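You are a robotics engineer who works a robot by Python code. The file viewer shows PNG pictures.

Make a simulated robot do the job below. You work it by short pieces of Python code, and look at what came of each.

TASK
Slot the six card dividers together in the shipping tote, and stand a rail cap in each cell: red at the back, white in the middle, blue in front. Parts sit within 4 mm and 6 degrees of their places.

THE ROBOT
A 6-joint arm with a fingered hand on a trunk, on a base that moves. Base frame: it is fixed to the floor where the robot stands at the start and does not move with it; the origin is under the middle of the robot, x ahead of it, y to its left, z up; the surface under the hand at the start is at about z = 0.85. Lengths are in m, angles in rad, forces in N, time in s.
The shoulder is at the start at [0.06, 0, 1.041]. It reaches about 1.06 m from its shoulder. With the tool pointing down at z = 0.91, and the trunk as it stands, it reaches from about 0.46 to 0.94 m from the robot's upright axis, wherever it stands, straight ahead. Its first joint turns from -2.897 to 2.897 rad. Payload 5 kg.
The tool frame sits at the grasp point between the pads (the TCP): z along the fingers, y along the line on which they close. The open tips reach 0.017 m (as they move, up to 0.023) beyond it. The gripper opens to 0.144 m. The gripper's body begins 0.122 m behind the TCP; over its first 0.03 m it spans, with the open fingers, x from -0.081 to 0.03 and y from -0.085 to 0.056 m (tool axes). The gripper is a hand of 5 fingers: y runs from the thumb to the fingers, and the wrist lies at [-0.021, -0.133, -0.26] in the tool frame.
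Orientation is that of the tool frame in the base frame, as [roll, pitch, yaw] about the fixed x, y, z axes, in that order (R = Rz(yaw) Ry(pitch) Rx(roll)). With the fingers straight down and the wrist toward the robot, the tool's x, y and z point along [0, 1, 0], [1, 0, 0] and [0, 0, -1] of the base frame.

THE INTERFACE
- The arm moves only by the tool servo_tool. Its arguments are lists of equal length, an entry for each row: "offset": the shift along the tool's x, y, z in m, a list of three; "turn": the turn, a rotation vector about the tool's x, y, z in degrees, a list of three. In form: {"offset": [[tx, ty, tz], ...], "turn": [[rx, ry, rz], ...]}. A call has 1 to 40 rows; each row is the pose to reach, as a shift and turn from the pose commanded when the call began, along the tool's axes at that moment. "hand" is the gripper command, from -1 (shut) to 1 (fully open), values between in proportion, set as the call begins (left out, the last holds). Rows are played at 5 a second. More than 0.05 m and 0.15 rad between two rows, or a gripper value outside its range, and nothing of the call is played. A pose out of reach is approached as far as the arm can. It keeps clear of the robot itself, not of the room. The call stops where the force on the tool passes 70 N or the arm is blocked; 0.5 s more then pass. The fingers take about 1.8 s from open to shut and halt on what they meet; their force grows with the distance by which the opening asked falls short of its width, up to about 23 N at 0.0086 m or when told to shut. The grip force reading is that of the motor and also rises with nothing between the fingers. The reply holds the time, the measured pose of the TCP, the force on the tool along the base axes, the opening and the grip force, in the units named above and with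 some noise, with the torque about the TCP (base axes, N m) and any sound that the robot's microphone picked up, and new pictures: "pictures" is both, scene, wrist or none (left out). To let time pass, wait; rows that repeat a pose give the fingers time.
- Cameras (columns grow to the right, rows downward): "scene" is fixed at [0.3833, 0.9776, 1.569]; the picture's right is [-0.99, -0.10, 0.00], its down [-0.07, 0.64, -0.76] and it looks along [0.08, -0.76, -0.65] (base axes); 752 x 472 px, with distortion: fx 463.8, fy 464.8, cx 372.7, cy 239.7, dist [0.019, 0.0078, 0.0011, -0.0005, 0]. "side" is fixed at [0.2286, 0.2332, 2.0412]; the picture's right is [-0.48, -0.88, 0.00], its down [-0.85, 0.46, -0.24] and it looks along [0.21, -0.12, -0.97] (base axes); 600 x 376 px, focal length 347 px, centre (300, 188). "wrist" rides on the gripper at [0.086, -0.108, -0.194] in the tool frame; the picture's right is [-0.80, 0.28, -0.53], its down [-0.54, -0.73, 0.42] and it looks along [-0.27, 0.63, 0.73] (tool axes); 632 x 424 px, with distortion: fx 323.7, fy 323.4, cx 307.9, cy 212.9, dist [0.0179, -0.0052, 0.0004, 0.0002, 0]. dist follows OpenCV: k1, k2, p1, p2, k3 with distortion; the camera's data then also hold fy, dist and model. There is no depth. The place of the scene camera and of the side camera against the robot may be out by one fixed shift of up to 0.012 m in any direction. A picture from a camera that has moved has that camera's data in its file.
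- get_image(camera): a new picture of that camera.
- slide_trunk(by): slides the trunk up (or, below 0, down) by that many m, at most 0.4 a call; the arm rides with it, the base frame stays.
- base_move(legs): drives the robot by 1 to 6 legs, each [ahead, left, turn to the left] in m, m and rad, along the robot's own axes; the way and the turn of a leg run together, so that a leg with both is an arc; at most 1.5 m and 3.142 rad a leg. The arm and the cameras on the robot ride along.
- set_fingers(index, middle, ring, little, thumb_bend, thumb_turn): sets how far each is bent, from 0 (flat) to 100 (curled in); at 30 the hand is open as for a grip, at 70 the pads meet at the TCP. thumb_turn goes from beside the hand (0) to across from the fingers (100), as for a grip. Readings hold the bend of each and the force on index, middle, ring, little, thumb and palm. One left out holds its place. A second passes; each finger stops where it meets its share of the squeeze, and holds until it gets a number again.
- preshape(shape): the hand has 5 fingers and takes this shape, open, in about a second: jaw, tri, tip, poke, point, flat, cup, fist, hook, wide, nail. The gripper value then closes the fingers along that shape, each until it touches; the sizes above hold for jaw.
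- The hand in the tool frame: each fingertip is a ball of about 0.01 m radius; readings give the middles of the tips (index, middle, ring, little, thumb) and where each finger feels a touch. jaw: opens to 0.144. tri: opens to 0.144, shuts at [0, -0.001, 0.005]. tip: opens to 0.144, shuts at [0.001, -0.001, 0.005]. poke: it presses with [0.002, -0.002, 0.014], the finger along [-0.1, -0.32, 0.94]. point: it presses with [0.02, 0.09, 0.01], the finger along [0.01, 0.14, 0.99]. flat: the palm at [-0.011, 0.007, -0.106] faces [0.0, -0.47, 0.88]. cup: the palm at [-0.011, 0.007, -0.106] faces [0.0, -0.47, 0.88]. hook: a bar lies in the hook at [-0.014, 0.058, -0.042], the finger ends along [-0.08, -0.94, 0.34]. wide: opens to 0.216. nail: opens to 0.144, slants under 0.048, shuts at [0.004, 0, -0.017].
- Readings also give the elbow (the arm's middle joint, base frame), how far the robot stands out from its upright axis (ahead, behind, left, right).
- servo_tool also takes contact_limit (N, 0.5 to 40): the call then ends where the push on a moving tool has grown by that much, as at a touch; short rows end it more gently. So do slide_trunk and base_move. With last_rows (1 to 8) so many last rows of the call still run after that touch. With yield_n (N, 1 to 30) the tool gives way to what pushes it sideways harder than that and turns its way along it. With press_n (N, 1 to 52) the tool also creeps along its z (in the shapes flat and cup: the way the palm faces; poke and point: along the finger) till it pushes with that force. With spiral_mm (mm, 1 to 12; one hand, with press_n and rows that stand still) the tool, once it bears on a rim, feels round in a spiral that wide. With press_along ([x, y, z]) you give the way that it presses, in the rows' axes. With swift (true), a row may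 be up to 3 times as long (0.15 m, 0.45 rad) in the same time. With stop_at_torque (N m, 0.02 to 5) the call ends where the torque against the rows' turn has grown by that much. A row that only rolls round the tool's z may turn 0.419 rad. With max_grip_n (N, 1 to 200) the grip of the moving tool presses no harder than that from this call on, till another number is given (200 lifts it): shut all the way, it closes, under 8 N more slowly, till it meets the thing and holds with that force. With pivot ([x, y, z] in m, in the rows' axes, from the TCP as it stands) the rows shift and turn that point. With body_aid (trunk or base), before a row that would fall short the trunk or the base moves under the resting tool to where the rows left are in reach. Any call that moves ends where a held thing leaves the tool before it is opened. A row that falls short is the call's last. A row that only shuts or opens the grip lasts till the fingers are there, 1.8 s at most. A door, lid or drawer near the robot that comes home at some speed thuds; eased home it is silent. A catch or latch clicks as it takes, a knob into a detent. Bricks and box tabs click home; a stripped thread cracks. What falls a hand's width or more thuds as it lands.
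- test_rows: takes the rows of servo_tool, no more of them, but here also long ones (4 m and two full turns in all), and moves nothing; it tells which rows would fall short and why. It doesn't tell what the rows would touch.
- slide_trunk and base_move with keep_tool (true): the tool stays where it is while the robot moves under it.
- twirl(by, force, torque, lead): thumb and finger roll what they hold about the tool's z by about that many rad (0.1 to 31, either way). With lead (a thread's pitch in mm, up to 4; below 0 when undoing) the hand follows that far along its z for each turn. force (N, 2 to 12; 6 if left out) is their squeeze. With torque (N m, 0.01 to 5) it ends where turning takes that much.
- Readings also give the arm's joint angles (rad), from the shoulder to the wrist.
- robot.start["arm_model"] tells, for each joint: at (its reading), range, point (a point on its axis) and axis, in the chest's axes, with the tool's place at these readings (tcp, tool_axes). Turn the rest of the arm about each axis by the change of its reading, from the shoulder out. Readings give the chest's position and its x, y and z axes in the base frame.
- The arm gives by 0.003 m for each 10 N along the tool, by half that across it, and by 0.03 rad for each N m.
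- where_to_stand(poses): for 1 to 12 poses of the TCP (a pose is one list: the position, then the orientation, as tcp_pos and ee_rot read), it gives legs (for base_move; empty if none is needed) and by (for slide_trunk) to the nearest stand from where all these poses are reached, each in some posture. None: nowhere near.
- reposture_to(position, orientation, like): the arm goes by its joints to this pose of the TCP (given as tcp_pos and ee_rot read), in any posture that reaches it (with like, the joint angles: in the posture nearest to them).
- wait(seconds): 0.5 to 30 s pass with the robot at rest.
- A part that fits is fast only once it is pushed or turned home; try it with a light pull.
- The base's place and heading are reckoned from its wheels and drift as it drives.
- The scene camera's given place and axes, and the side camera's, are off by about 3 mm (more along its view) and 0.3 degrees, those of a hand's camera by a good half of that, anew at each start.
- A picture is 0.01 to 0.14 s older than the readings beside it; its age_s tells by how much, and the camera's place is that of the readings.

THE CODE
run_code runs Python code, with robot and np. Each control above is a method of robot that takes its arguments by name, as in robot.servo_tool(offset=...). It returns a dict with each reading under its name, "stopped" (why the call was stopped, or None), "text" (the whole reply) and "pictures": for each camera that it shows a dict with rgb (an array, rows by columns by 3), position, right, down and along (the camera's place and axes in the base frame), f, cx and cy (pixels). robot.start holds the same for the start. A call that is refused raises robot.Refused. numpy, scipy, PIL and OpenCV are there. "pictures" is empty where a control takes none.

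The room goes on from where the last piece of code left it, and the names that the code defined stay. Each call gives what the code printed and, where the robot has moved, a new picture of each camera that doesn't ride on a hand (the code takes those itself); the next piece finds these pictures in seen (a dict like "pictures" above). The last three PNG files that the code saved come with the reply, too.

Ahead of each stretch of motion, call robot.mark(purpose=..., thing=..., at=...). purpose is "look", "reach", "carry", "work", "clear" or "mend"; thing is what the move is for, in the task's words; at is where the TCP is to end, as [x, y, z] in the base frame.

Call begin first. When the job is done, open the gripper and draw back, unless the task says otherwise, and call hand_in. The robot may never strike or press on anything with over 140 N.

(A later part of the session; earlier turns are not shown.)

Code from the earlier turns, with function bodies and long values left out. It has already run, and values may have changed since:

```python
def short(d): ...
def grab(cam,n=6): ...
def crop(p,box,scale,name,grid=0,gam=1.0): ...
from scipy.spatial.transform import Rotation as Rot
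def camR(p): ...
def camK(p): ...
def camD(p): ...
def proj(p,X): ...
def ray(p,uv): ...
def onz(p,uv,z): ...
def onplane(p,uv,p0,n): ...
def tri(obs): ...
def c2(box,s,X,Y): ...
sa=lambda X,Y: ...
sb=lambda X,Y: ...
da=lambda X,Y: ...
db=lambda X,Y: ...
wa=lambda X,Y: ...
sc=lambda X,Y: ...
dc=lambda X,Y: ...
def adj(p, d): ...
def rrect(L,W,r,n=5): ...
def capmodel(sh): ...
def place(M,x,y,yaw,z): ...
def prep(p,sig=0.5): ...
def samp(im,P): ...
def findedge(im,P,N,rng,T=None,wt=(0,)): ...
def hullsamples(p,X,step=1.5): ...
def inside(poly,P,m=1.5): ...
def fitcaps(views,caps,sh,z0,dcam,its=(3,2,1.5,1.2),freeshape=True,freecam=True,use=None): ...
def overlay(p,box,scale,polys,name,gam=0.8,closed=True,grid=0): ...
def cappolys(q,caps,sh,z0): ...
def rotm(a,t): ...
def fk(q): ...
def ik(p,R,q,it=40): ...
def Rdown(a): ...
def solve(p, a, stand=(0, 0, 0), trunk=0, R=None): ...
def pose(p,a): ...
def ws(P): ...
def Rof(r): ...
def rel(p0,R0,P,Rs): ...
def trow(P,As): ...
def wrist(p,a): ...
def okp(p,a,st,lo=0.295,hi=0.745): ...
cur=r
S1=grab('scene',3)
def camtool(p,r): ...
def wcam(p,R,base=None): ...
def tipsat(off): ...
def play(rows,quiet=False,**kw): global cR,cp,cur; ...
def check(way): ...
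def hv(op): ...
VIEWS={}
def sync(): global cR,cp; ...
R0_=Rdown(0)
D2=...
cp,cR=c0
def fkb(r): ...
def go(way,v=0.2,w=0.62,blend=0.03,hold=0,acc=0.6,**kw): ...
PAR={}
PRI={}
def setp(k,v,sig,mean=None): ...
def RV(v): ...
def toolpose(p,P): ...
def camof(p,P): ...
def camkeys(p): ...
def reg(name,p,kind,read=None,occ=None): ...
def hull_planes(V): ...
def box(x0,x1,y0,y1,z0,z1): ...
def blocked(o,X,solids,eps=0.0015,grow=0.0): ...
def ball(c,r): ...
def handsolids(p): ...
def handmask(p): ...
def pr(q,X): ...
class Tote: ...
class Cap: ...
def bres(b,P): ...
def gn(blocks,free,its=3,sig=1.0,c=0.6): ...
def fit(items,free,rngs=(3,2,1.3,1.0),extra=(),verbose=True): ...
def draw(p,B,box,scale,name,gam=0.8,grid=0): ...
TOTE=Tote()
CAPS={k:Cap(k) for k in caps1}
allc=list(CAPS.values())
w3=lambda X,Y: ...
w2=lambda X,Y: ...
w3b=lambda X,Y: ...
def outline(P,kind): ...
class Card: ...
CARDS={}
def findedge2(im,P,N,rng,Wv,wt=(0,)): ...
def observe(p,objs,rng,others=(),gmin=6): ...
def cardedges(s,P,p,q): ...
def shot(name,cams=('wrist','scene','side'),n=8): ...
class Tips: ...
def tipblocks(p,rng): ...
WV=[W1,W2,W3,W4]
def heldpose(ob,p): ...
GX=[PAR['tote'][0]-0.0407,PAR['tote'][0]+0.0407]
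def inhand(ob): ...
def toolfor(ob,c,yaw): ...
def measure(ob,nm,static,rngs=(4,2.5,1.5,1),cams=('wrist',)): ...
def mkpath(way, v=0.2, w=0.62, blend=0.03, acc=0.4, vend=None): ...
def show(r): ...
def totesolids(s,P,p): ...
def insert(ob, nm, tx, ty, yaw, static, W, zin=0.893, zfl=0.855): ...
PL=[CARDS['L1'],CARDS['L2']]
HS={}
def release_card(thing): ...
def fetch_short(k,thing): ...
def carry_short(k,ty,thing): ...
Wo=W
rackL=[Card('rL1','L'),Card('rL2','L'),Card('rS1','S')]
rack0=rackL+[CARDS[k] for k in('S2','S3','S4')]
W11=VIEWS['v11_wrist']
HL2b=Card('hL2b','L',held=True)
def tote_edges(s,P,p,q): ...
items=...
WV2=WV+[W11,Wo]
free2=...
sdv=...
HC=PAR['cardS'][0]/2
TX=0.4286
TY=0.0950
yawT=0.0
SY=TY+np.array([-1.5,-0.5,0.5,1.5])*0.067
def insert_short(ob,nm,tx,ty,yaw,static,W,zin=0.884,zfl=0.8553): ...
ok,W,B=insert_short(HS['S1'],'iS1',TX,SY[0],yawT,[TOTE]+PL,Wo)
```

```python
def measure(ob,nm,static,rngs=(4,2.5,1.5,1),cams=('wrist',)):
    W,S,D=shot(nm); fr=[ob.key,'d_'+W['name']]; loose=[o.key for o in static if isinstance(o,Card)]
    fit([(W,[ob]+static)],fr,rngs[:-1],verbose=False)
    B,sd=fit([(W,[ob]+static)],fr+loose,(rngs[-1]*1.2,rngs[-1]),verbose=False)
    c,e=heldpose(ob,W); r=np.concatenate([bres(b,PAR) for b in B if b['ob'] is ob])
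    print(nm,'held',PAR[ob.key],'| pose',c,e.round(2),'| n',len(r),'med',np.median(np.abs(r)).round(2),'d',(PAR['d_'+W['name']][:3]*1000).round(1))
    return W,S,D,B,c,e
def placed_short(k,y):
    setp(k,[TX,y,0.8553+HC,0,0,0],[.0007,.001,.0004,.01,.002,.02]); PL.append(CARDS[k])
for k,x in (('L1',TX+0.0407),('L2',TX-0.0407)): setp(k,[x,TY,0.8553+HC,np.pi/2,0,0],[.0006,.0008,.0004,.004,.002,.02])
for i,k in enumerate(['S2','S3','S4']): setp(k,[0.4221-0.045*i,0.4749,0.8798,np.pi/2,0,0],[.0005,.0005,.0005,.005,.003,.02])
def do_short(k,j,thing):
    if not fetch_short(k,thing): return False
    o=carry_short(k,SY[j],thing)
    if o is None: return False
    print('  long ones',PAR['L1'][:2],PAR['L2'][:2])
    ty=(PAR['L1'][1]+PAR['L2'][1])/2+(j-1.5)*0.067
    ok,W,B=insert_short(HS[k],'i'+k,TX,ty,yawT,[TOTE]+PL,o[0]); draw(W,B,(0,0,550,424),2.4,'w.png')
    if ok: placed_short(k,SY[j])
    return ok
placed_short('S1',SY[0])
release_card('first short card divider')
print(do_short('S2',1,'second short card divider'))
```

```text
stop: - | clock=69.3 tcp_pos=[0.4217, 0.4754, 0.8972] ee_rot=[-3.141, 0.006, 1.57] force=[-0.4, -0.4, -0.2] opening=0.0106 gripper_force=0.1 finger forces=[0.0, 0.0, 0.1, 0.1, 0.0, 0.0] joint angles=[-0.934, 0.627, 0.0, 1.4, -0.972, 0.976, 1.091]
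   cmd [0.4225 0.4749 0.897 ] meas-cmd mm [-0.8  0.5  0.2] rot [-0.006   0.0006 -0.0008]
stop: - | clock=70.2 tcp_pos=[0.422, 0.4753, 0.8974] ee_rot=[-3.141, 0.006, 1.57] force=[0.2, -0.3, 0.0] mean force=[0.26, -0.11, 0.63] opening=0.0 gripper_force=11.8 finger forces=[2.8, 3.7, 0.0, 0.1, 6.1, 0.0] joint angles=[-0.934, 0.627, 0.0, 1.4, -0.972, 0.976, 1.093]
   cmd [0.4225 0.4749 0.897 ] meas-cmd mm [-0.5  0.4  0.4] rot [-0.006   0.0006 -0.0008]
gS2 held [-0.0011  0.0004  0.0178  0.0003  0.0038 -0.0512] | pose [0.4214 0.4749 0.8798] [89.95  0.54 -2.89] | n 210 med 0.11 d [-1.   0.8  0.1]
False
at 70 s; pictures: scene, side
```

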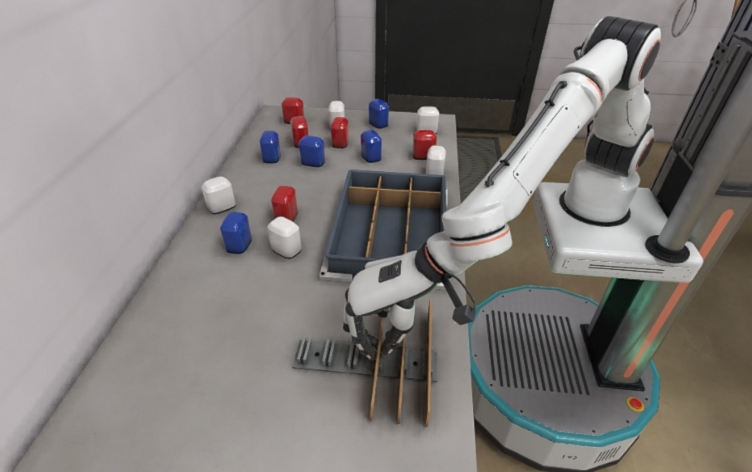

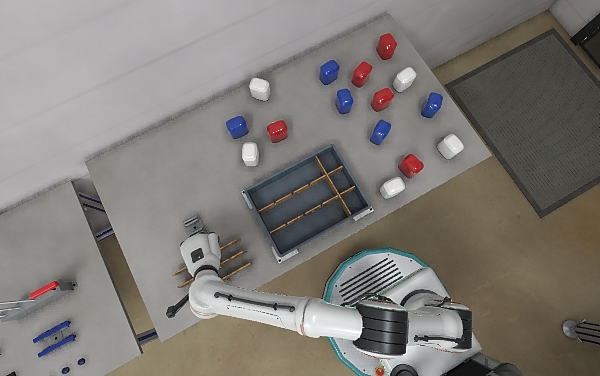

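```python
def fetch_short(k,thing):
    x,y=PAR[k][:2]; p0_=cp.copy(); Rm=cR.copy()
    robot.mark(purpose='reach',thing=thing,at=[float(x),float(y),0.897])
    way=[(p0_+[0,0,0.025],Rm,0.08),(p0_+[0,0.01,0.055],Rm,0.12),((x,y-0.03,0.955),R0_,0.2),((x+0.0008,y,0.925),R0_,0.08),((x+0.0008,y,0.897),R0_,0.04)]
    s=check(way)
    if not s.startswith('every'): print(s); return False
    go(way,blend=0.04,acc=0.4,w=0.7)
    if cur['stopped'] or max(cur['finger forces'])>1: return False
    play([(cp,cR)],hand=-1,max_grip_n=12)
    setp('h'+k,[0,0,0.016,0,0,0],[.005,.003,.005,.1,.1,.15]); HS[k]=Card('h'+k,'S',held=True)
    W,S,D,B,c,e=measure(HS[k],'g'+k,[CARDS[j] for j in CARDS if j[0]=='S' and j>k])
    return cur['finger forces'][4]>3 and np.abs(PAR['h'+k][3:]).max()<0.09
def carry_short(k,ty,thing):
    ob=HS[k]; PAR[ob.key][5]=0.035+0.5*PAR[ob.key][5]; PAR[ob.key][1]=-0.0005
    p,R=toolfor(ob,(TX,ty,0.917+HC),yawT)
    way=[((cp[0],cp[1],0.975),cR,0.1),((p[0],p[1]+0.02,0.975),R,0.17),(p,R,0.05)]
    s=check(way+[((p[0],p[1],0.893),R)])
    if not s.startswith('every'): print(s); return None
    robot.mark(purpose='carry',thing=thing,at=[float(TX),float(ty),0.896])
    go(way,blend=0.04,w=0.65,hold=1)
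    W,S,D,B,c,e=measure(ob,'o'+k,[TOTE]+PL,rngs=(8,6,4,2.5,1.3,1)); print('  error mm',((c-[TX,ty,0])*1000)[:2].round(1))
    r=np.concatenate([bres(b,PAR) for b in B if b['ob'] is ob])
    if len(r)<150 or np.mean(np.abs(r)<0.5)<0.85: print('poor fit'); draw(W,B,(0,0,550,424),2.4,'w.png'); return None
    return W,S,D,B
def place_short(k,j,thing):
    o=carry_short(k,SY[j],thing)
    if o is None: return False
    print('  long ones',PAR['L1'][:2],PAR['L2'][:2])
    ty=(PAR['L1'][1]+PAR['L2'][1])/2+(j-1.5)*0.067
    ok,W,B=insert_short(HS[k],'i'+k,TX,ty,yawT,[TOTE]+PL,o[0]); draw(W,B,(0,0,550,424),2.4,'w.png')
    if ok: placed_short(k,SY[j])
    return ok
print(place_short('S2',1,'second short card divider'))
```

```text
stop: - | clock=75.0 tcp_pos=[0.4294, 0.0611, 0.9598] ee_rot=[3.128, -0.004, 0.001] force=[-0.1, 0.0, 0.2] opening=0.0 gripper_force=12.6 finger forces=[5.6, 5.9, 0.0, 0.0, 11.5, 0.0] joint angles=[-0.464, 0.356, 0.0, 1.655, -1.136, 1.784, 1.644]
   cmd [0.4296 0.0612 0.9596] meas-cmd mm [-0.2 -0.1  0.2] rot [-0.0042 -0.0002  0.0013]
oS2 held [-0.0006 -0.0005  0.0163  0.011  -0.0177  0.0251] | pose [0.4287 0.0604 0.9439] [ 0.56 -1.27  0.63] | n 202 med 0.06 d [-0.1 -0.9  0.3]
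  error mm [ 0.1 -1.1]
  long ones [0.4698 0.0951] [0.3887 0.095 ]
stop: - | clock=77.4 tcp_pos=[0.4291, 0.062, 0.9255] ee_rot=[3.117, 0.013, -0.01] force=[-0.1, 0.0, 0.2] opening=0.0 gripper_force=12.0 finger forces=[5.7, 5.9, 0.0, 0.1, 11.3, 0.0] joint angles=[-0.468, 0.414, 0.0, 1.667, -1.117, 1.74, 1.702]
   cmd [0.4297 0.0619 0.9251] meas-cmd mm [-0.6  0.1  0.4] rot [-0.0016 -0.0048  0.0008]
iS2a held [-0.0005 -0.0004  0.0163  0.0104 -0.0167  0.0259] | pose [0.4283 0.0614 0.909 ] [-0.01 -0.25  0.04] | n 198 med 0.06 d [-0.1 -0.6 -0.2]
  error mm [-0.3 -0.1] bottom 0.8841
stop: stopped in row 11: the force on the tool changed by as much as was ask | clock=80.4 tcp_pos=[0.4294, 0.0626, 0.8965] ee_rot=[3.117, 0.013, -0.009] force=[-0.3, -0.3, 1.2] opening=0.0 gripper_force=11.4 finger forces=[5.7, 5.7, 0.0, 0.0, 11.6, 0.0] joint angles=[-0.468, 0.45, 0.0, 1.689, -1.094, 1.672, 1.763]
   cmd [0.4299 0.0621 0.8944] meas-cmd mm [-0.5  0.5  2.1] rot [-0.0018 -0.0049  0.0019]
iS2b held [-0.0007 -0.0004  0.0166  0.0025 -0.0136  0.0289] | pose [0.429  0.0618 0.8796] [-0.38 -0.11  0.21] | n 188 med 0.05 d [ 0.5 -0.8 -0.3]
  error mm [0.4 0.3] bottom 0.8548
True
at 80 s; pictures: scene, side, w.png
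```

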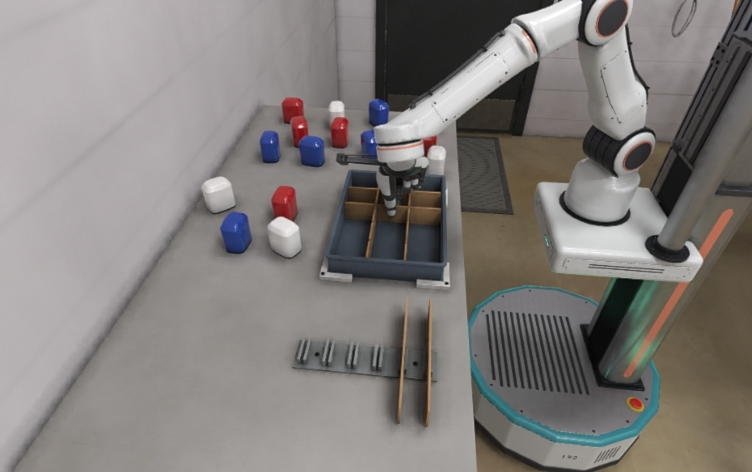

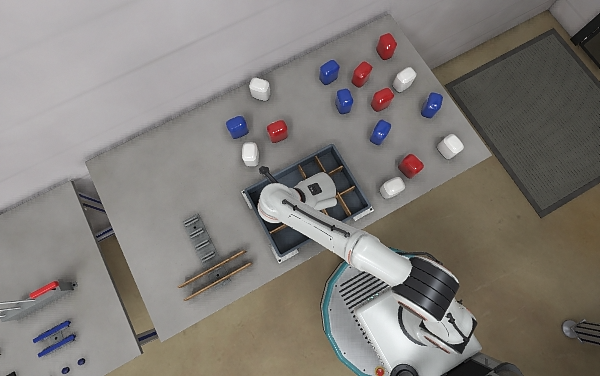

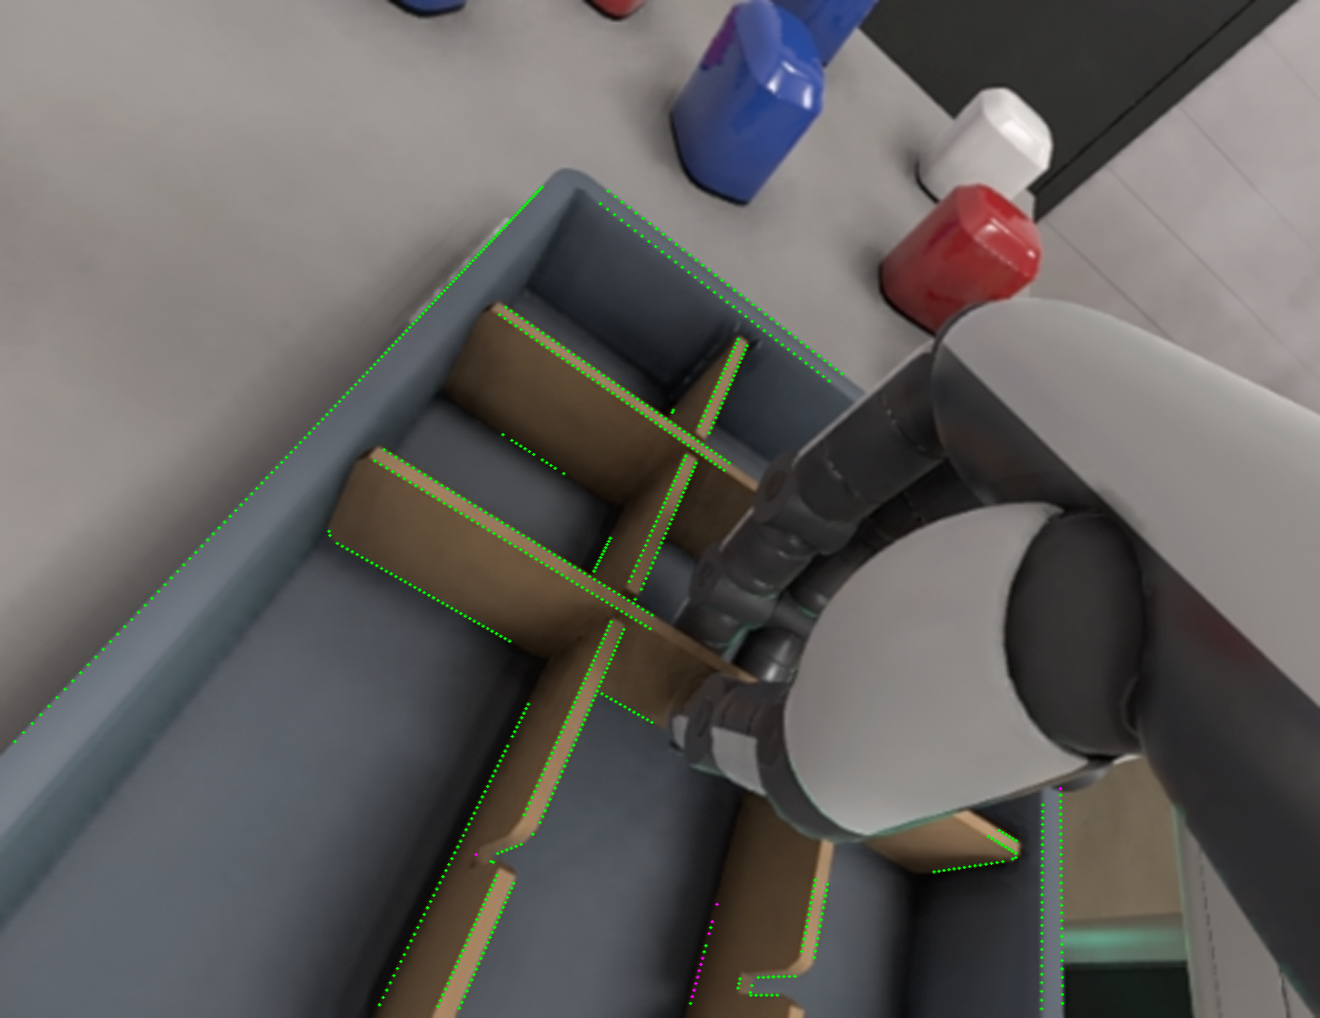

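```python
release_card('second short card divider')
print(fetch_short('S3','third short card divider') and place_short('S3',2,'third short card divider'))
```

```text
stop: - | clock=86.9 tcp_pos=[0.3785, 0.4759, 0.8982] ee_rot=[-3.138, 0.004, 1.569] force=[-0.6, 0.1, 0.3] opening=0.012 gripper_force=0.0 finger forces=[0.0, 0.0, 0.0, 0.0, 0.1, 0.0] joint angles=[-0.99, 0.557, 0.0, 1.506, -1.002, 0.983, 1.171]
   cmd [0.378  0.4748 0.897 ] meas-cmd mm [0.5 1.1 1.2] rot [-0.004   0.0036 -0.0018]
stop: - | clock=88.0 tcp_pos=[0.3784, 0.4757, 0.8979] ee_rot=[-3.138, 0.004, 1.571] force=[0.2, -0.6, -0.3] mean force=[-0.16, -0.09, 0.11] opening=0.0 gripper_force=12.0 finger forces=[3.2, 5.6, 0.0, 0.1, 8.9, 0.0] joint angles=[-0.99, 0.557, 0.0, 1.506, -1.002, 0.981, 1.173]
   cmd [0.378  0.4748 0.897 ] meas-cmd mm [0.4 0.9 0.9] rot [-0.004   0.0036  0.0002]
gS3 held [-0.0006 -0.0003  0.0182 -0.0159 -0.0026  0.0117] | pose [0.3776 0.4749 0.8799] [89.09  0.08  0.88] | n 214 med 0.09 d [-0.5 -0.1  0.2]
stop: - | clock=92.7 tcp_pos=[0.4291, 0.129, 0.9594] ee_rot=[3.098, 0.003, 0.019] force=[-0.8, -0.7, -0.1] opening=0.0 gripper_force=12.3 finger forces=[5.2, 7.0, 0.1, 0.0, 12.1, 0.0] joint angles=[-0.581, 0.463, 0.0, 1.51, -1.189, 1.93, 1.625]
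   cmd [0.4293 0.1288 0.96  ] meas-cmd mm [-0.2  0.2 -0.6] rot [-0.0028 -0.0003  0.0033]
oS3 held [-0.0005 -0.0005  0.0179 -0.0637  0.0034  0.0376] | pose [0.4286 0.1282 0.9427] [-2.74  0.18 -0.38] | n 220 med 0.06 d [-0.  -0.5  1.2]
  error mm [-0.  -0.3]
  long ones [0.4698 0.0948] [0.3886 0.0947]
stop: - | clock=95.0 tcp_pos=[0.4285, 0.1297, 0.9272] ee_rot=[3.105, 0.001, 0.061] force=[-0.4, 0.1, 0.2] opening=0.0 gripper_force=12.0 finger forces=[5.1, 6.8, 0.1, 0.1, 11.9, 0.0] joint angles=[-0.583, 0.471, 0.0, 1.58, -1.143, 1.801, 1.698]
   cmd [0.4291 0.1286 0.9267] meas-cmd mm [-0.6  1.1  0.5] rot [-0.0006  0.0017 -0.0027]
iS3a held [-0.0007 -0.0009  0.0171 -0.0604 -0.0033  0.0343] | pose [0.4274 0.1284 0.9105] [ 0.08 -0.3  -0.24] | n 213 med 0.08 d [-0.4 -1.5  0.4]
  error mm [-1.2  0.1] bottom 0.8857
stop: stopped in row 11: the force on the tool changed by as much as was ask | clock=97.7 tcp_pos=[0.4286, 0.1291, 0.8972] ee_rot=[3.105, 0.001, 0.061] force=[-1.3, -0.4, 1.3] opening=0.0 gripper_force=12.2 finger forces=[5.1, 6.8, 0.0, 0.0, 12.1, 0.0] joint angles=[-0.583, 0.508, 0.0, 1.602, -1.115, 1.733, 1.761]
   cmd [0.4295 0.1288 0.8965] meas-cmd mm [-0.9  0.3  0.7] rot [-0.0006  0.0018 -0.0028]
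iS3b held [-0.0006 -0.0007  0.0174 -0.0613 -0.0017  0.0428] | pose [0.4291 0.1285 0.8801] [ 0.05 -0.23  0.25] | n 196 med 0.06 d [ 1.  -0.6  0.3]
  error mm [0.5 0.2] bottom 0.8552
True
at 98 s; pictures: scene, side, w.png
```

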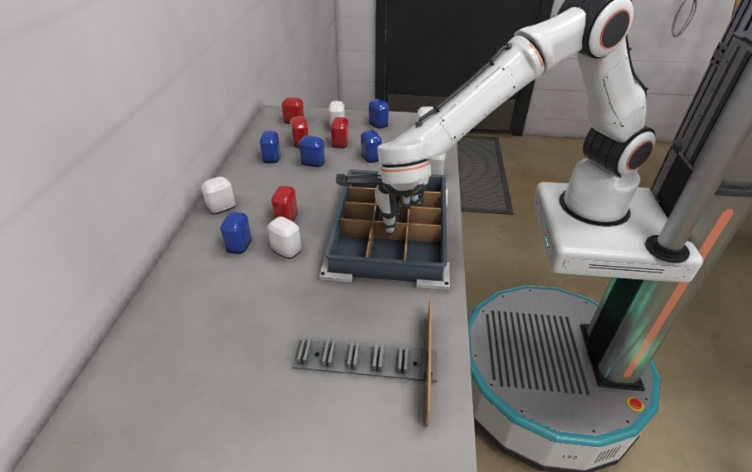

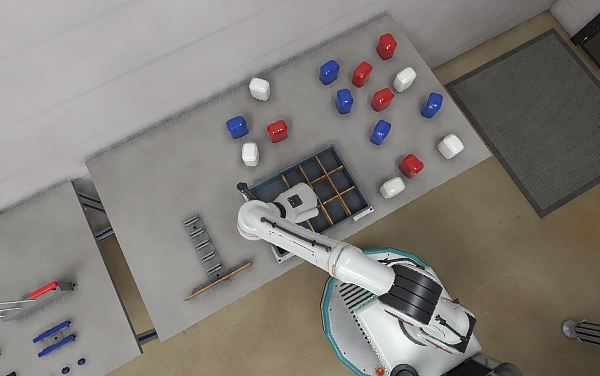

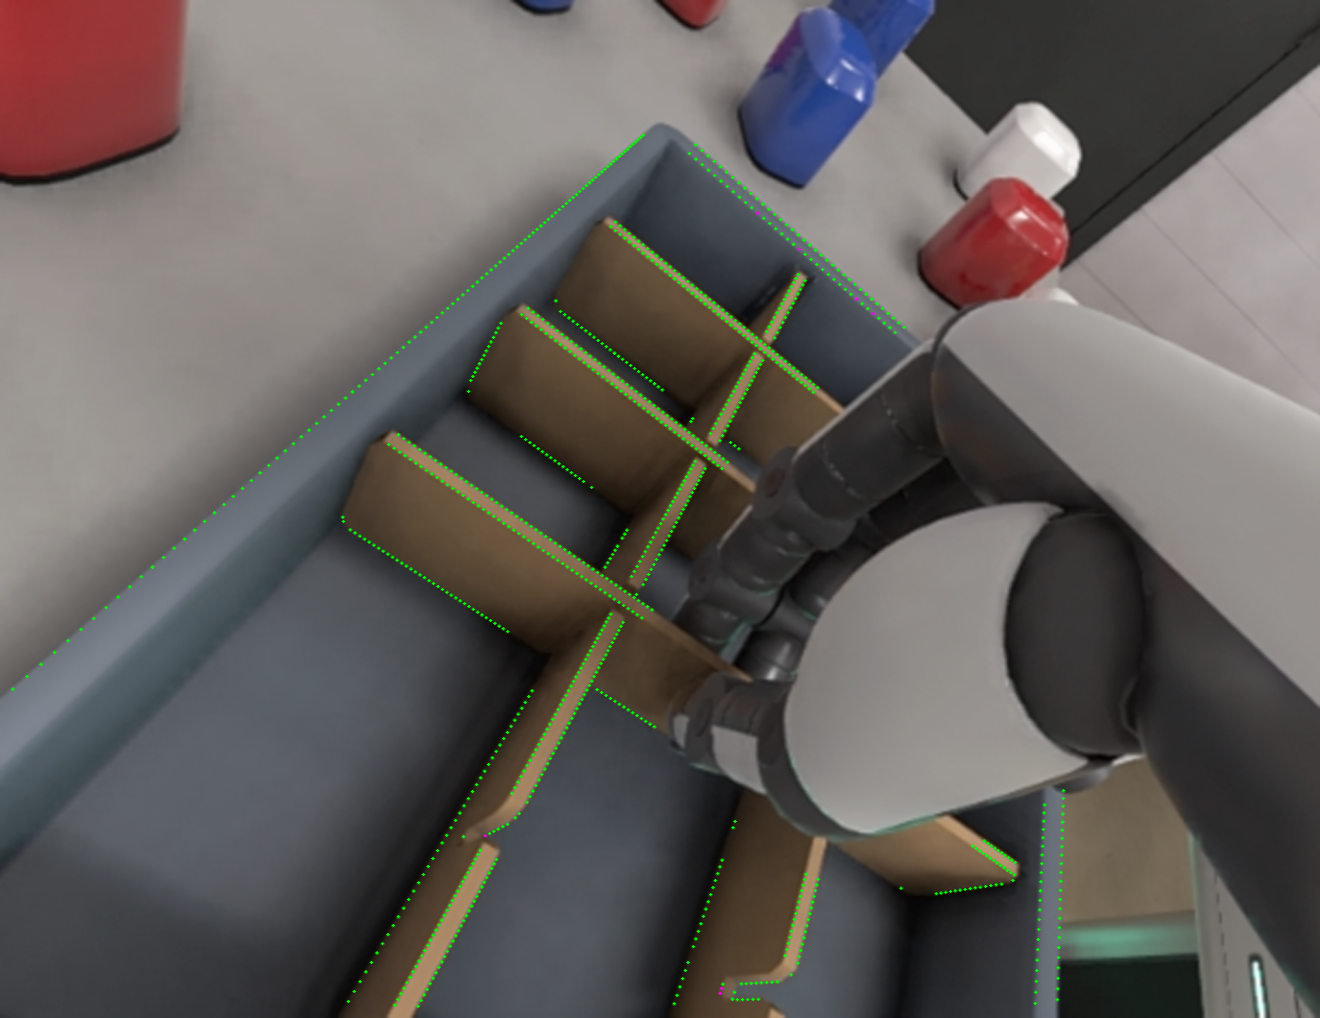

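```python
release_card('third short card divider')
print(fetch_short('S4','fourth short card divider') and place_short('S4',3,'fourth short card divider'))
```

```text
stop: - | clock=103.9 tcp_pos=[0.3332, 0.4749, 0.8988] ee_rot=[3.139, 0.002, 1.571] force=[-0.4, 0.7, -0.6] opening=0.0107 gripper_force=0.0 finger forces=[0.0, 0.0, 0.0, 0.0, 0.1, 0.1] joint angles=[-1.056, 0.496, 0.0, 1.607, -1.038, 0.993, 1.264]
   cmd [0.333  0.4749 0.897 ] meas-cmd mm [ 0.2 -0.   1.8] rot [-0.002  -0.0026  0.0002]
stop: - | clock=104.8 tcp_pos=[0.3338, 0.4744, 0.8978] ee_rot=[3.14, 0.002, 1.571] force=[0.5, -1.0, -0.1] mean force=[-0.31, -0.1, 0.09] opening=0.0 gripper_force=11.9 finger forces=[2.7, 3.9, 0.0, 0.0, 6.6, 0.0] joint angles=[-1.054, 0.496, 0.0, 1.606, -1.037, 0.993, 1.262]
   cmd [0.333  0.4749 0.897 ] meas-cmd mm [ 0.8 -0.5  0.8] rot [-0.002  -0.0016  0.0002]
gS4 held [-0.0014 -0.0006  0.0176 -0.015   0.0065  0.0261] | pose [0.3332 0.473  0.8802] [89.15  0.48  1.4 ] | n 217 med 0.1 d [ 0.  0. -0.]
stop: - | clock=109.6 tcp_pos=[0.4292, 0.1946, 0.9603] ee_rot=[3.095, -0.002, 0.014] force=[0.2, 0.6, 0.2] opening=0.0 gripper_force=11.9 finger forces=[5.5, 6.4, 0.0, 0.0, 11.9, 0.0] joint angles=[-0.67, 0.574, 0.0, 1.344, -1.23, 2.065, 1.6]
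   cmd [0.4299 0.1959 0.9594] meas-cmd mm [-0.7 -1.3  0.9] rot [ 0.0015  0.0038 -0.0013]
oS4 held [-0.0012 -0.0003  0.017  -0.0219 -0.0075  0.0389] | pose [0.4279 0.1935 0.9429] [-0.49 -0.64 -0.56] | n 211 med 0.05 d [-0.1 -0.5 -0.5]
  error mm [-0.7 -2. ]
  long ones [0.4697 0.095 ] [0.3883 0.095 ]
stop: - | clock=112.0 tcp_pos=[0.4296, 0.1968, 0.928] ee_rot=[3.098, 0.012, 0.021] force=[0.4, 0.3, -0.2] opening=0.0 gripper_force=12.7 finger forces=[5.4, 6.4, 0.1, 0.0, 12.0, 0.0] joint angles=[-0.668, 0.604, 0.0, 1.372, -1.178, 1.984, 1.66]
   cmd [0.4304 0.1968 0.9258] meas-cmd mm [-0.8  0.   2.2] rot [-0.0052  0.0051 -0.0017]
iS4a held [-0.0014 -0.0005  0.0164 -0.0182 -0.0142  0.0354] | pose [0.4282 0.1954 0.9112] [ 0.22 -0.22 -0.53] | n 207 med 0.08 d [ 0.1 -1.2 -0.4]
  error mm [-0.4 -0.1] bottom 0.8863
stop: stopped in row 11: the force on the tool changed by as much as was ask | clock=114.7 tcp_pos=[0.4305, 0.1965, 0.8967] ee_rot=[3.098, 0.012, 0.021] force=[0.2, -0.3, 0.3] opening=0.0 gripper_force=12.2 finger forces=[5.7, 6.8, 0.0, 0.1, 12.4, 0.1] joint angles=[-0.667, 0.637, 0.0, 1.398, -1.14, 1.909, 1.728]
   cmd [0.4307 0.1969 0.8953] meas-cmd mm [-0.2 -0.4  1.4] rot [-0.0053  0.0049 -0.0018]
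iS4b held [ 0.0003 -0.0008  0.0157 -0.0232 -0.0093  0.0337] | pose [0.4307 0.1955 0.8807] [-0.09  0.03 -0.62] | n 179 med 0.06 d [ 0.2 -1.1 -0.3]
  error mm [ 2.1 -0. ] bottom 0.8558
True
at 115 s; pictures: scene, side, w.png
```

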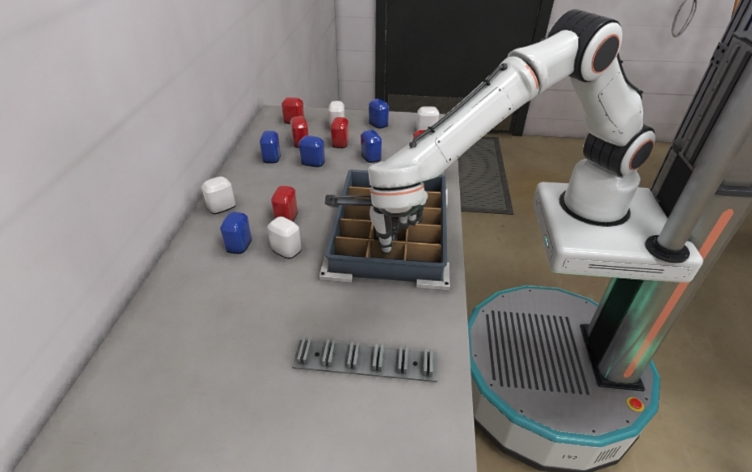

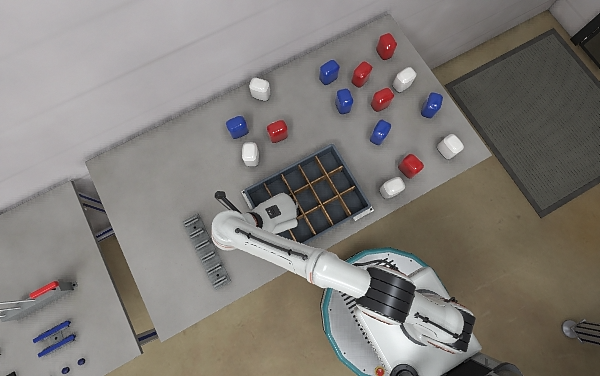

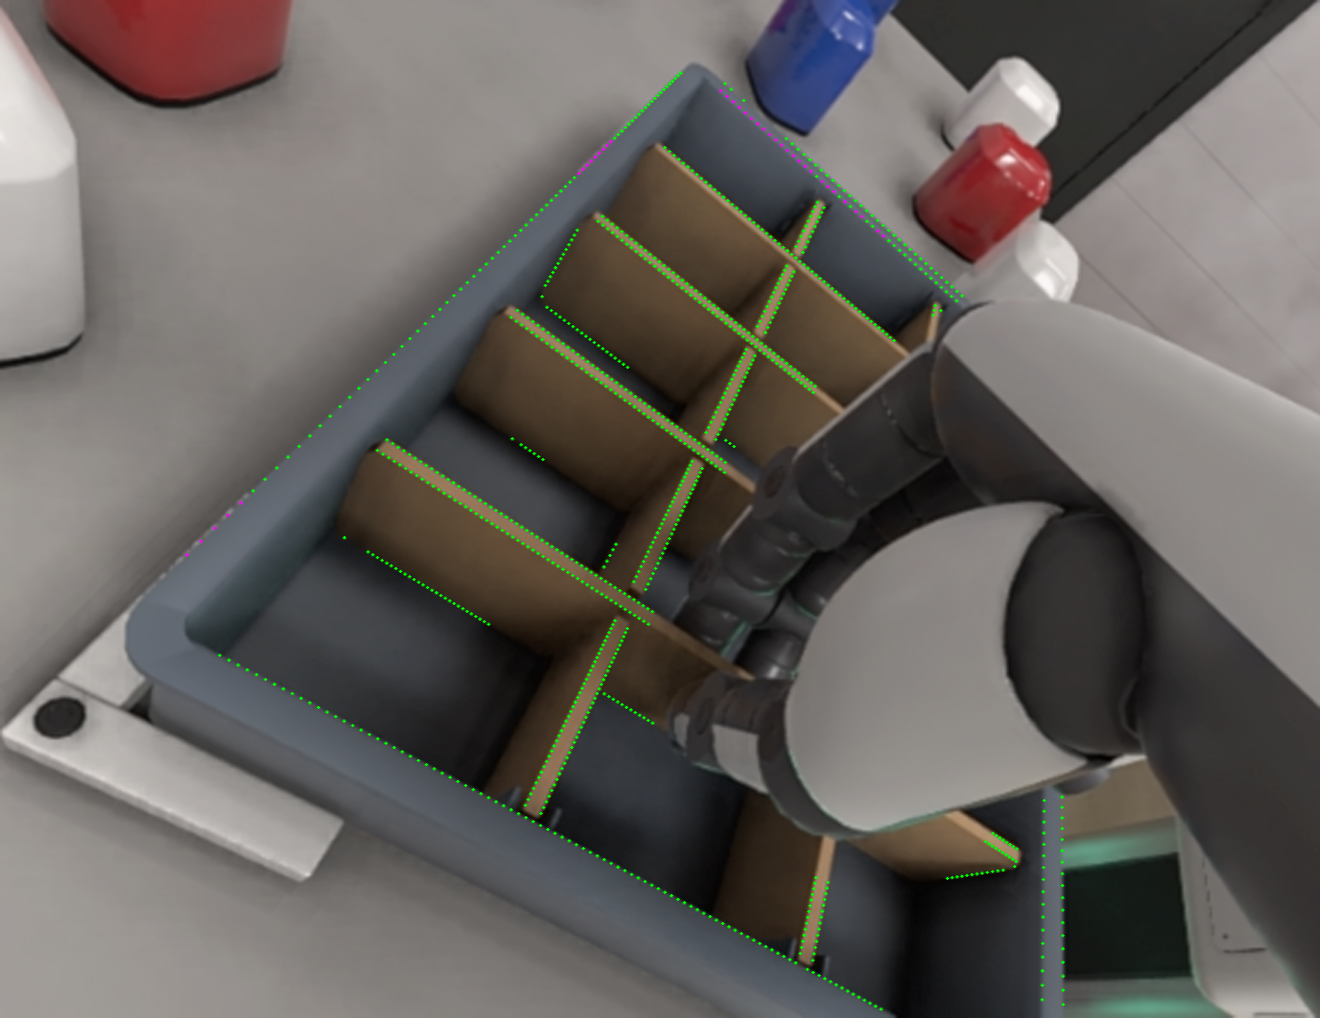

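```python
CXs=TX+0.0003+np.array([-1,0,1])*0.0814; CYs=0.0947+np.arange(-2,3)*0.0668
for k in CAPS: print(k,PAR[k][:2],np.degrees(PAR[k][2]).round(1))
def capdist(k,pt):
    x,y,a=PAR[k]; d=np.array(pt[:2])-[x,y]; u=np.array([d[0]*np.cos(a)+d[1]*np.sin(a),-d[0]*np.sin(a)+d[1]*np.cos(a)])
    v=np.maximum(np.abs(u)-[0.018,0.009],0); return np.linalg.norm(v)-0.015
def clearance(k,a,op,left):
    R=Rdown(np.radians(a)); c=np.r_[PAR[k][:2],0]; pts=[(0.013,op/2+0.016),(-0.013,op/2+0.016),(0,-op/2-0.018)]
    return min([(capdist(j,c+R@np.array([u,v,0]))-0.012,j) for j in left if j!=k for u,v in pts] or [(1,'')])
stA=(-0.144,-0.050,0.0027); stB=(0.01,-0.13,0)
PLAN=[('R1','y',-3,(2,4),90,stA),('W2','y',60,(1,4),90,stA),('B3','x',-11,(0,2),0,stA),('B4','x',-59,(0,1),0,stA),('B5','x',-48,(0,0),0,stA),
('R5','x',10,(2,0),0,stA),('R4','y',0,(2,2),-90,stA),('W5','y',-85,(1,2),-90,stA),('W4','y',-5,(1,0),-90,stA),
('B1','y',-4,(0,4),-90,stB),('B2','x',-83,(0,3),0,stB),('R2','x',-72,(2,3),0,stB),('R3','x',-3,(2,1),0,stB),('W3','d',-42,(1,3),40,stB),('W1','d',7,(1,1),-40,stB)]
left=list(CAPS)
for k,g,a,(i,j),b,st in PLAN:
    op={'y':0.068,'x':0.084,'d':0.085}[g]; out=[]
    for p,ang in ((np.r_[PAR[k][:2],0.917],a),(np.r_[PAR[k][:2],1.01],a),((CXs[i],CYs[j],0.925),b),((CXs[i],CYs[j],1.01),b)):
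        q,e,m=solve(p,np.radians(ang),st); out.append(f"q2={q[1]:.2f} q4={q[3]:.2f} q6={q[5]:.2f} q7={q[6]:.2f}"+(' FAIL' if e>1e-3 or m<0.03 else ''))
    print(k,g,'clear %.3f %s'%clearance(k,a,op,left),' | '.join(out)); left.remove(k)
```

```text
W1 [0.8732 0.044 ] 46.4
B1 [0.7792 0.1836] 86.3
R1 [0.6954 0.0659] 87.0
W2 [0.6647 0.1895] -30.4
B2 [ 0.811  -0.2129] -82.6
B3 [ 0.6828 -0.2018] -12.1
R2 [ 0.7446 -0.3145] -72.7
R3 [ 0.8013 -0.4581] -2.8
R4 [ 0.6214 -0.3261] -89.0
W3 [ 0.6504 -0.4417] -83.3
B4 [ 0.5157 -0.2518] -59.0
W4 [ 0.3239 -0.1795] -94.8
R5 [ 0.3583 -0.277 ] 10.3
W5 [ 0.3512 -0.4406] 6.7
B5 [ 0.5152 -0.4721] -48.4
R1 y clear 0.066 B1 q2=0.69 q4=1.24 q6=0.67 q7=0.19 | q2=0.64 q4=1.10 q6=0.90 q7=0.06 | q2=0.62 q4=1.34 q6=1.33 q7=-2.01 | q2=0.57 q4=1.22 q6=1.50 q7=-1.95
W2 y clear 0.047 B1 q2=0.90 q4=0.90 q6=1.16 q7=-1.45 | q2=0.89 q4=0.69 q6=1.39 q7=-1.39 | q2=0.41 q4=1.67 q6=1.19 q7=-2.03 | q2=0.33 q4=1.56 q6=1.37 q7=-1.95
B3 x clear 0.031 B2 q2=0.68 q4=1.27 q6=0.64 q7=-0.23 | q2=0.62 q4=1.13 q6=0.87 q7=-0.28 | q2=-0.20 q4=2.40 q6=0.47 q7=0.79 | q2=-0.31 q4=2.27 q6=0.71 q7=0.48
B4 x clear 0.030 R4 q2=0.34 q4=1.79 q6=0.81 q7=1.15 | q2=0.24 q4=1.68 q6=1.00 q7=0.91 | q2=-0.26 q4=2.45 q6=0.38 q7=0.39 | q2=-0.37 q4=2.32 q6=0.66 q7=0.16
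B5 x clear 0.065 W3 q2=0.53 q4=1.50 q6=0.57 q7=0.32 | q2=0.46 q4=1.38 q6=0.80 q7=0.16 | q2=-0.27 q4=2.47 q6=0.35 q7=-0.18 | q2=-0.39 q4=2.33 q6=0.64 q7=-0.23
R5 x clear 0.065 W4 q2=0.07 q4=2.14 q6=0.78 q7=-1.70 | q2=-0.04 q4=2.02 q6=0.98 q7=-1.52 | q2=0.17 q4=1.99 q6=0.38 q7=-0.15 | q2=0.08 q4=1.88 q6=0.62 q7=-0.20
R4 y clear 0.034 R2 q2=0.67 q4=1.29 q6=0.76 q7=-0.98 | q2=0.61 q4=1.15 q6=0.97 q7=-0.92 | q2=0.64 q4=1.32 q6=1.83 q7=1.57 | q2=0.58 q4=1.19 q6=2.05 q7=1.37
W5 y clear 0.164 W4 q2=0.23 q4=1.94 q6=0.83 q7=1.26 | q2=0.13 q4=1.83 q6=1.02 q7=0.99 | q2=0.44 q4=1.63 q6=1.75 q7=1.72 | q2=0.36 q4=1.52 q6=1.97 q7=1.52
W4 y clear 0.324 W3 q2=-0.23 q4=2.45 q6=0.44 q7=-1.04 | q2=-0.36 q4=2.31 q6=0.72 q7=-0.83 | q2=0.30 q4=1.82 q6=1.54 q7=1.68 | q2=0.22 q4=1.71 q6=1.74 q7=1.47
B1 y clear 0.089 W1 q2=0.68 q4=1.26 q6=0.81 q7=0.66 | q2=0.62 q4=1.13 q6=1.01 q7=0.47 | q2=0.41 q4=1.67 q6=2.03 q7=2.05 | q2=0.33 q4=1.56 q6=2.31 q7=1.82
B2 x clear 0.035 R2 q2=0.88 q4=0.93 q6=1.61 q7=1.19 | q2=0.86 q4=0.73 q6=1.84 q7=0.96 | q2=-0.25 q4=2.44 q6=0.93 q7=1.39 | q2=-0.36 q4=2.31 q6=1.15 q7=1.11
R2 x clear 0.055 R3 q2=0.59 q4=1.42 q6=1.15 q7=1.21 | q2=0.52 q4=1.29 q6=1.33 q7=1.00 | q2=0.04 q4=2.15 q6=0.68 q7=1.15 | q2=-0.06 q4=2.04 q6=0.87 q7=0.87
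R3 x clear 0.053 W3 q2=0.81 q4=1.05 q6=0.86 q7=-0.93 | q2=0.78 q4=0.88 q6=1.08 q7=-0.89 | q2=-0.16 q4=2.36 q6=0.48 q7=0.83 | q2=-0.27 q4=2.24 q6=0.72 q7=0.52
W3 d clear 0.473 W1 q2=0.34 q4=1.79 q6=0.48 q7=0.46 | q2=0.25 q4=1.67 q6=0.71 q7=0.26 | q2=-0.18 q4=2.38 q6=0.35 q7=-0.33 | q2=-0.29 q4=2.25 q6=0.62 q7=-0.32
W1 d clear 1.000  q2=0.81 q4=1.05 q6=0.74 q7=-0.07 | q2=0.77 q4=0.88 q6=0.98 q7=-0.16 | q2=-0.17 q4=2.37 q6=1.19 q7=1.58 | q2=-0.28 q4=2.25 q6=1.40 q7=1.32
at 115 s; pictures: none, as the robot has not moved
```

```python
release_card('fourth short card divider')
go([(cp+[0,0,0.03],cR,0.08),(cp+[0.008,-0.004,0.075],cR,0.12)],acc=0.3,quiet=True)
k='R1'; x,y,yw=PAR[k]; Rg=Rdown(yw-np.pi/2)
robot.mark(purpose='reach',thing='red rail cap',at=[float(x),float(y),0.917])
way=[((x-0.02,y+0.01,0.985),Rg,0.2),((x,y,0.955),Rg,0.08)]; print(check(way))
go(way,blend=0.04,w=0.7,acc=0.5,hand=hv(0.068)); print(cur['fingertips'])
W,S,D=shot('pR1')
for kk in CAPS: PRI[kk]=(PAR[kk].copy(),np.array([.001,.001,.02]))
B,sd=fit([(W,allc)],['d_'+W['name'],'R1'],(2,1.3,1)); print(PAR['R1'],sd['R1'],PAR['d_'+W['name']])
draw(W,B,(0,0,550,424),2.4,'w.png')
B2,sd=fit([(S,[TOTE]+PL,allc),(D,[TOTE]+PL,allc)],[o.key for o in PL],(1.5,1))
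for o in PL: print(o.key,PAR[o.key])
draw(S,B2,(310,155,465,295),7,'a.png',0.7)
```

```text
every row is in reach
stop: - | clock=121.5 tcp_pos=[0.6965, 0.0662, 0.9568] ee_rot=[-3.136, 0.0, 1.517] force=[0.0, -0.4, -0.2] opening=0.0641 gripper_force=0.1 finger forces=[0.1, 0.1, 0.0, 0.0, 0.0, 0.0] joint angles=[-0.154, 0.658, 0.0, 1.201, -0.401, 0.768, 0.129]
   cmd [0.6954 0.0659 0.955 ] meas-cmd mm [1.1 0.3 1.8] rot [ 0.0003  0.0056 -0.0014]
[[0.0119, 0.0443, 0.0052], [-0.0116, 0.0438, 0.0063], [-0.0351, -0.0101, -0.0794], [-0.0516, -0.0125, -0.088], [-0.0005, -0.0446, 0.0051]]
   pR1_wrist 351 median px 0.42
[0.6956 0.0665 1.5072] [0.0002 0.0004 0.0132] [-0.0017  0.0002 -0.0015 -0.0009 -0.0004 -0.0022]
   pR1_scene 861 median px 0.17
   pR1_side 452 median px 0.15
L1 [ 0.4693  0.095   0.8801  1.5715  0.     -0.0038]
L2 [ 0.3878  0.095   0.8802  1.5712 -0.     -0.0019]
S1 [ 0.4286 -0.0061  0.8803  0.0019  0.0001  0.005 ]
S2 [ 0.4286  0.0615  0.8802 -0.0045 -0.0001  0.0012]
S3 [0.4286 0.1282 0.8803 0.0013 0.0001 0.002 ]
S4 [ 0.4286  0.1951  0.8805 -0.0008 -0.      0.0021]
at 122 s; pictures: scene, side, w.png, a.png
```

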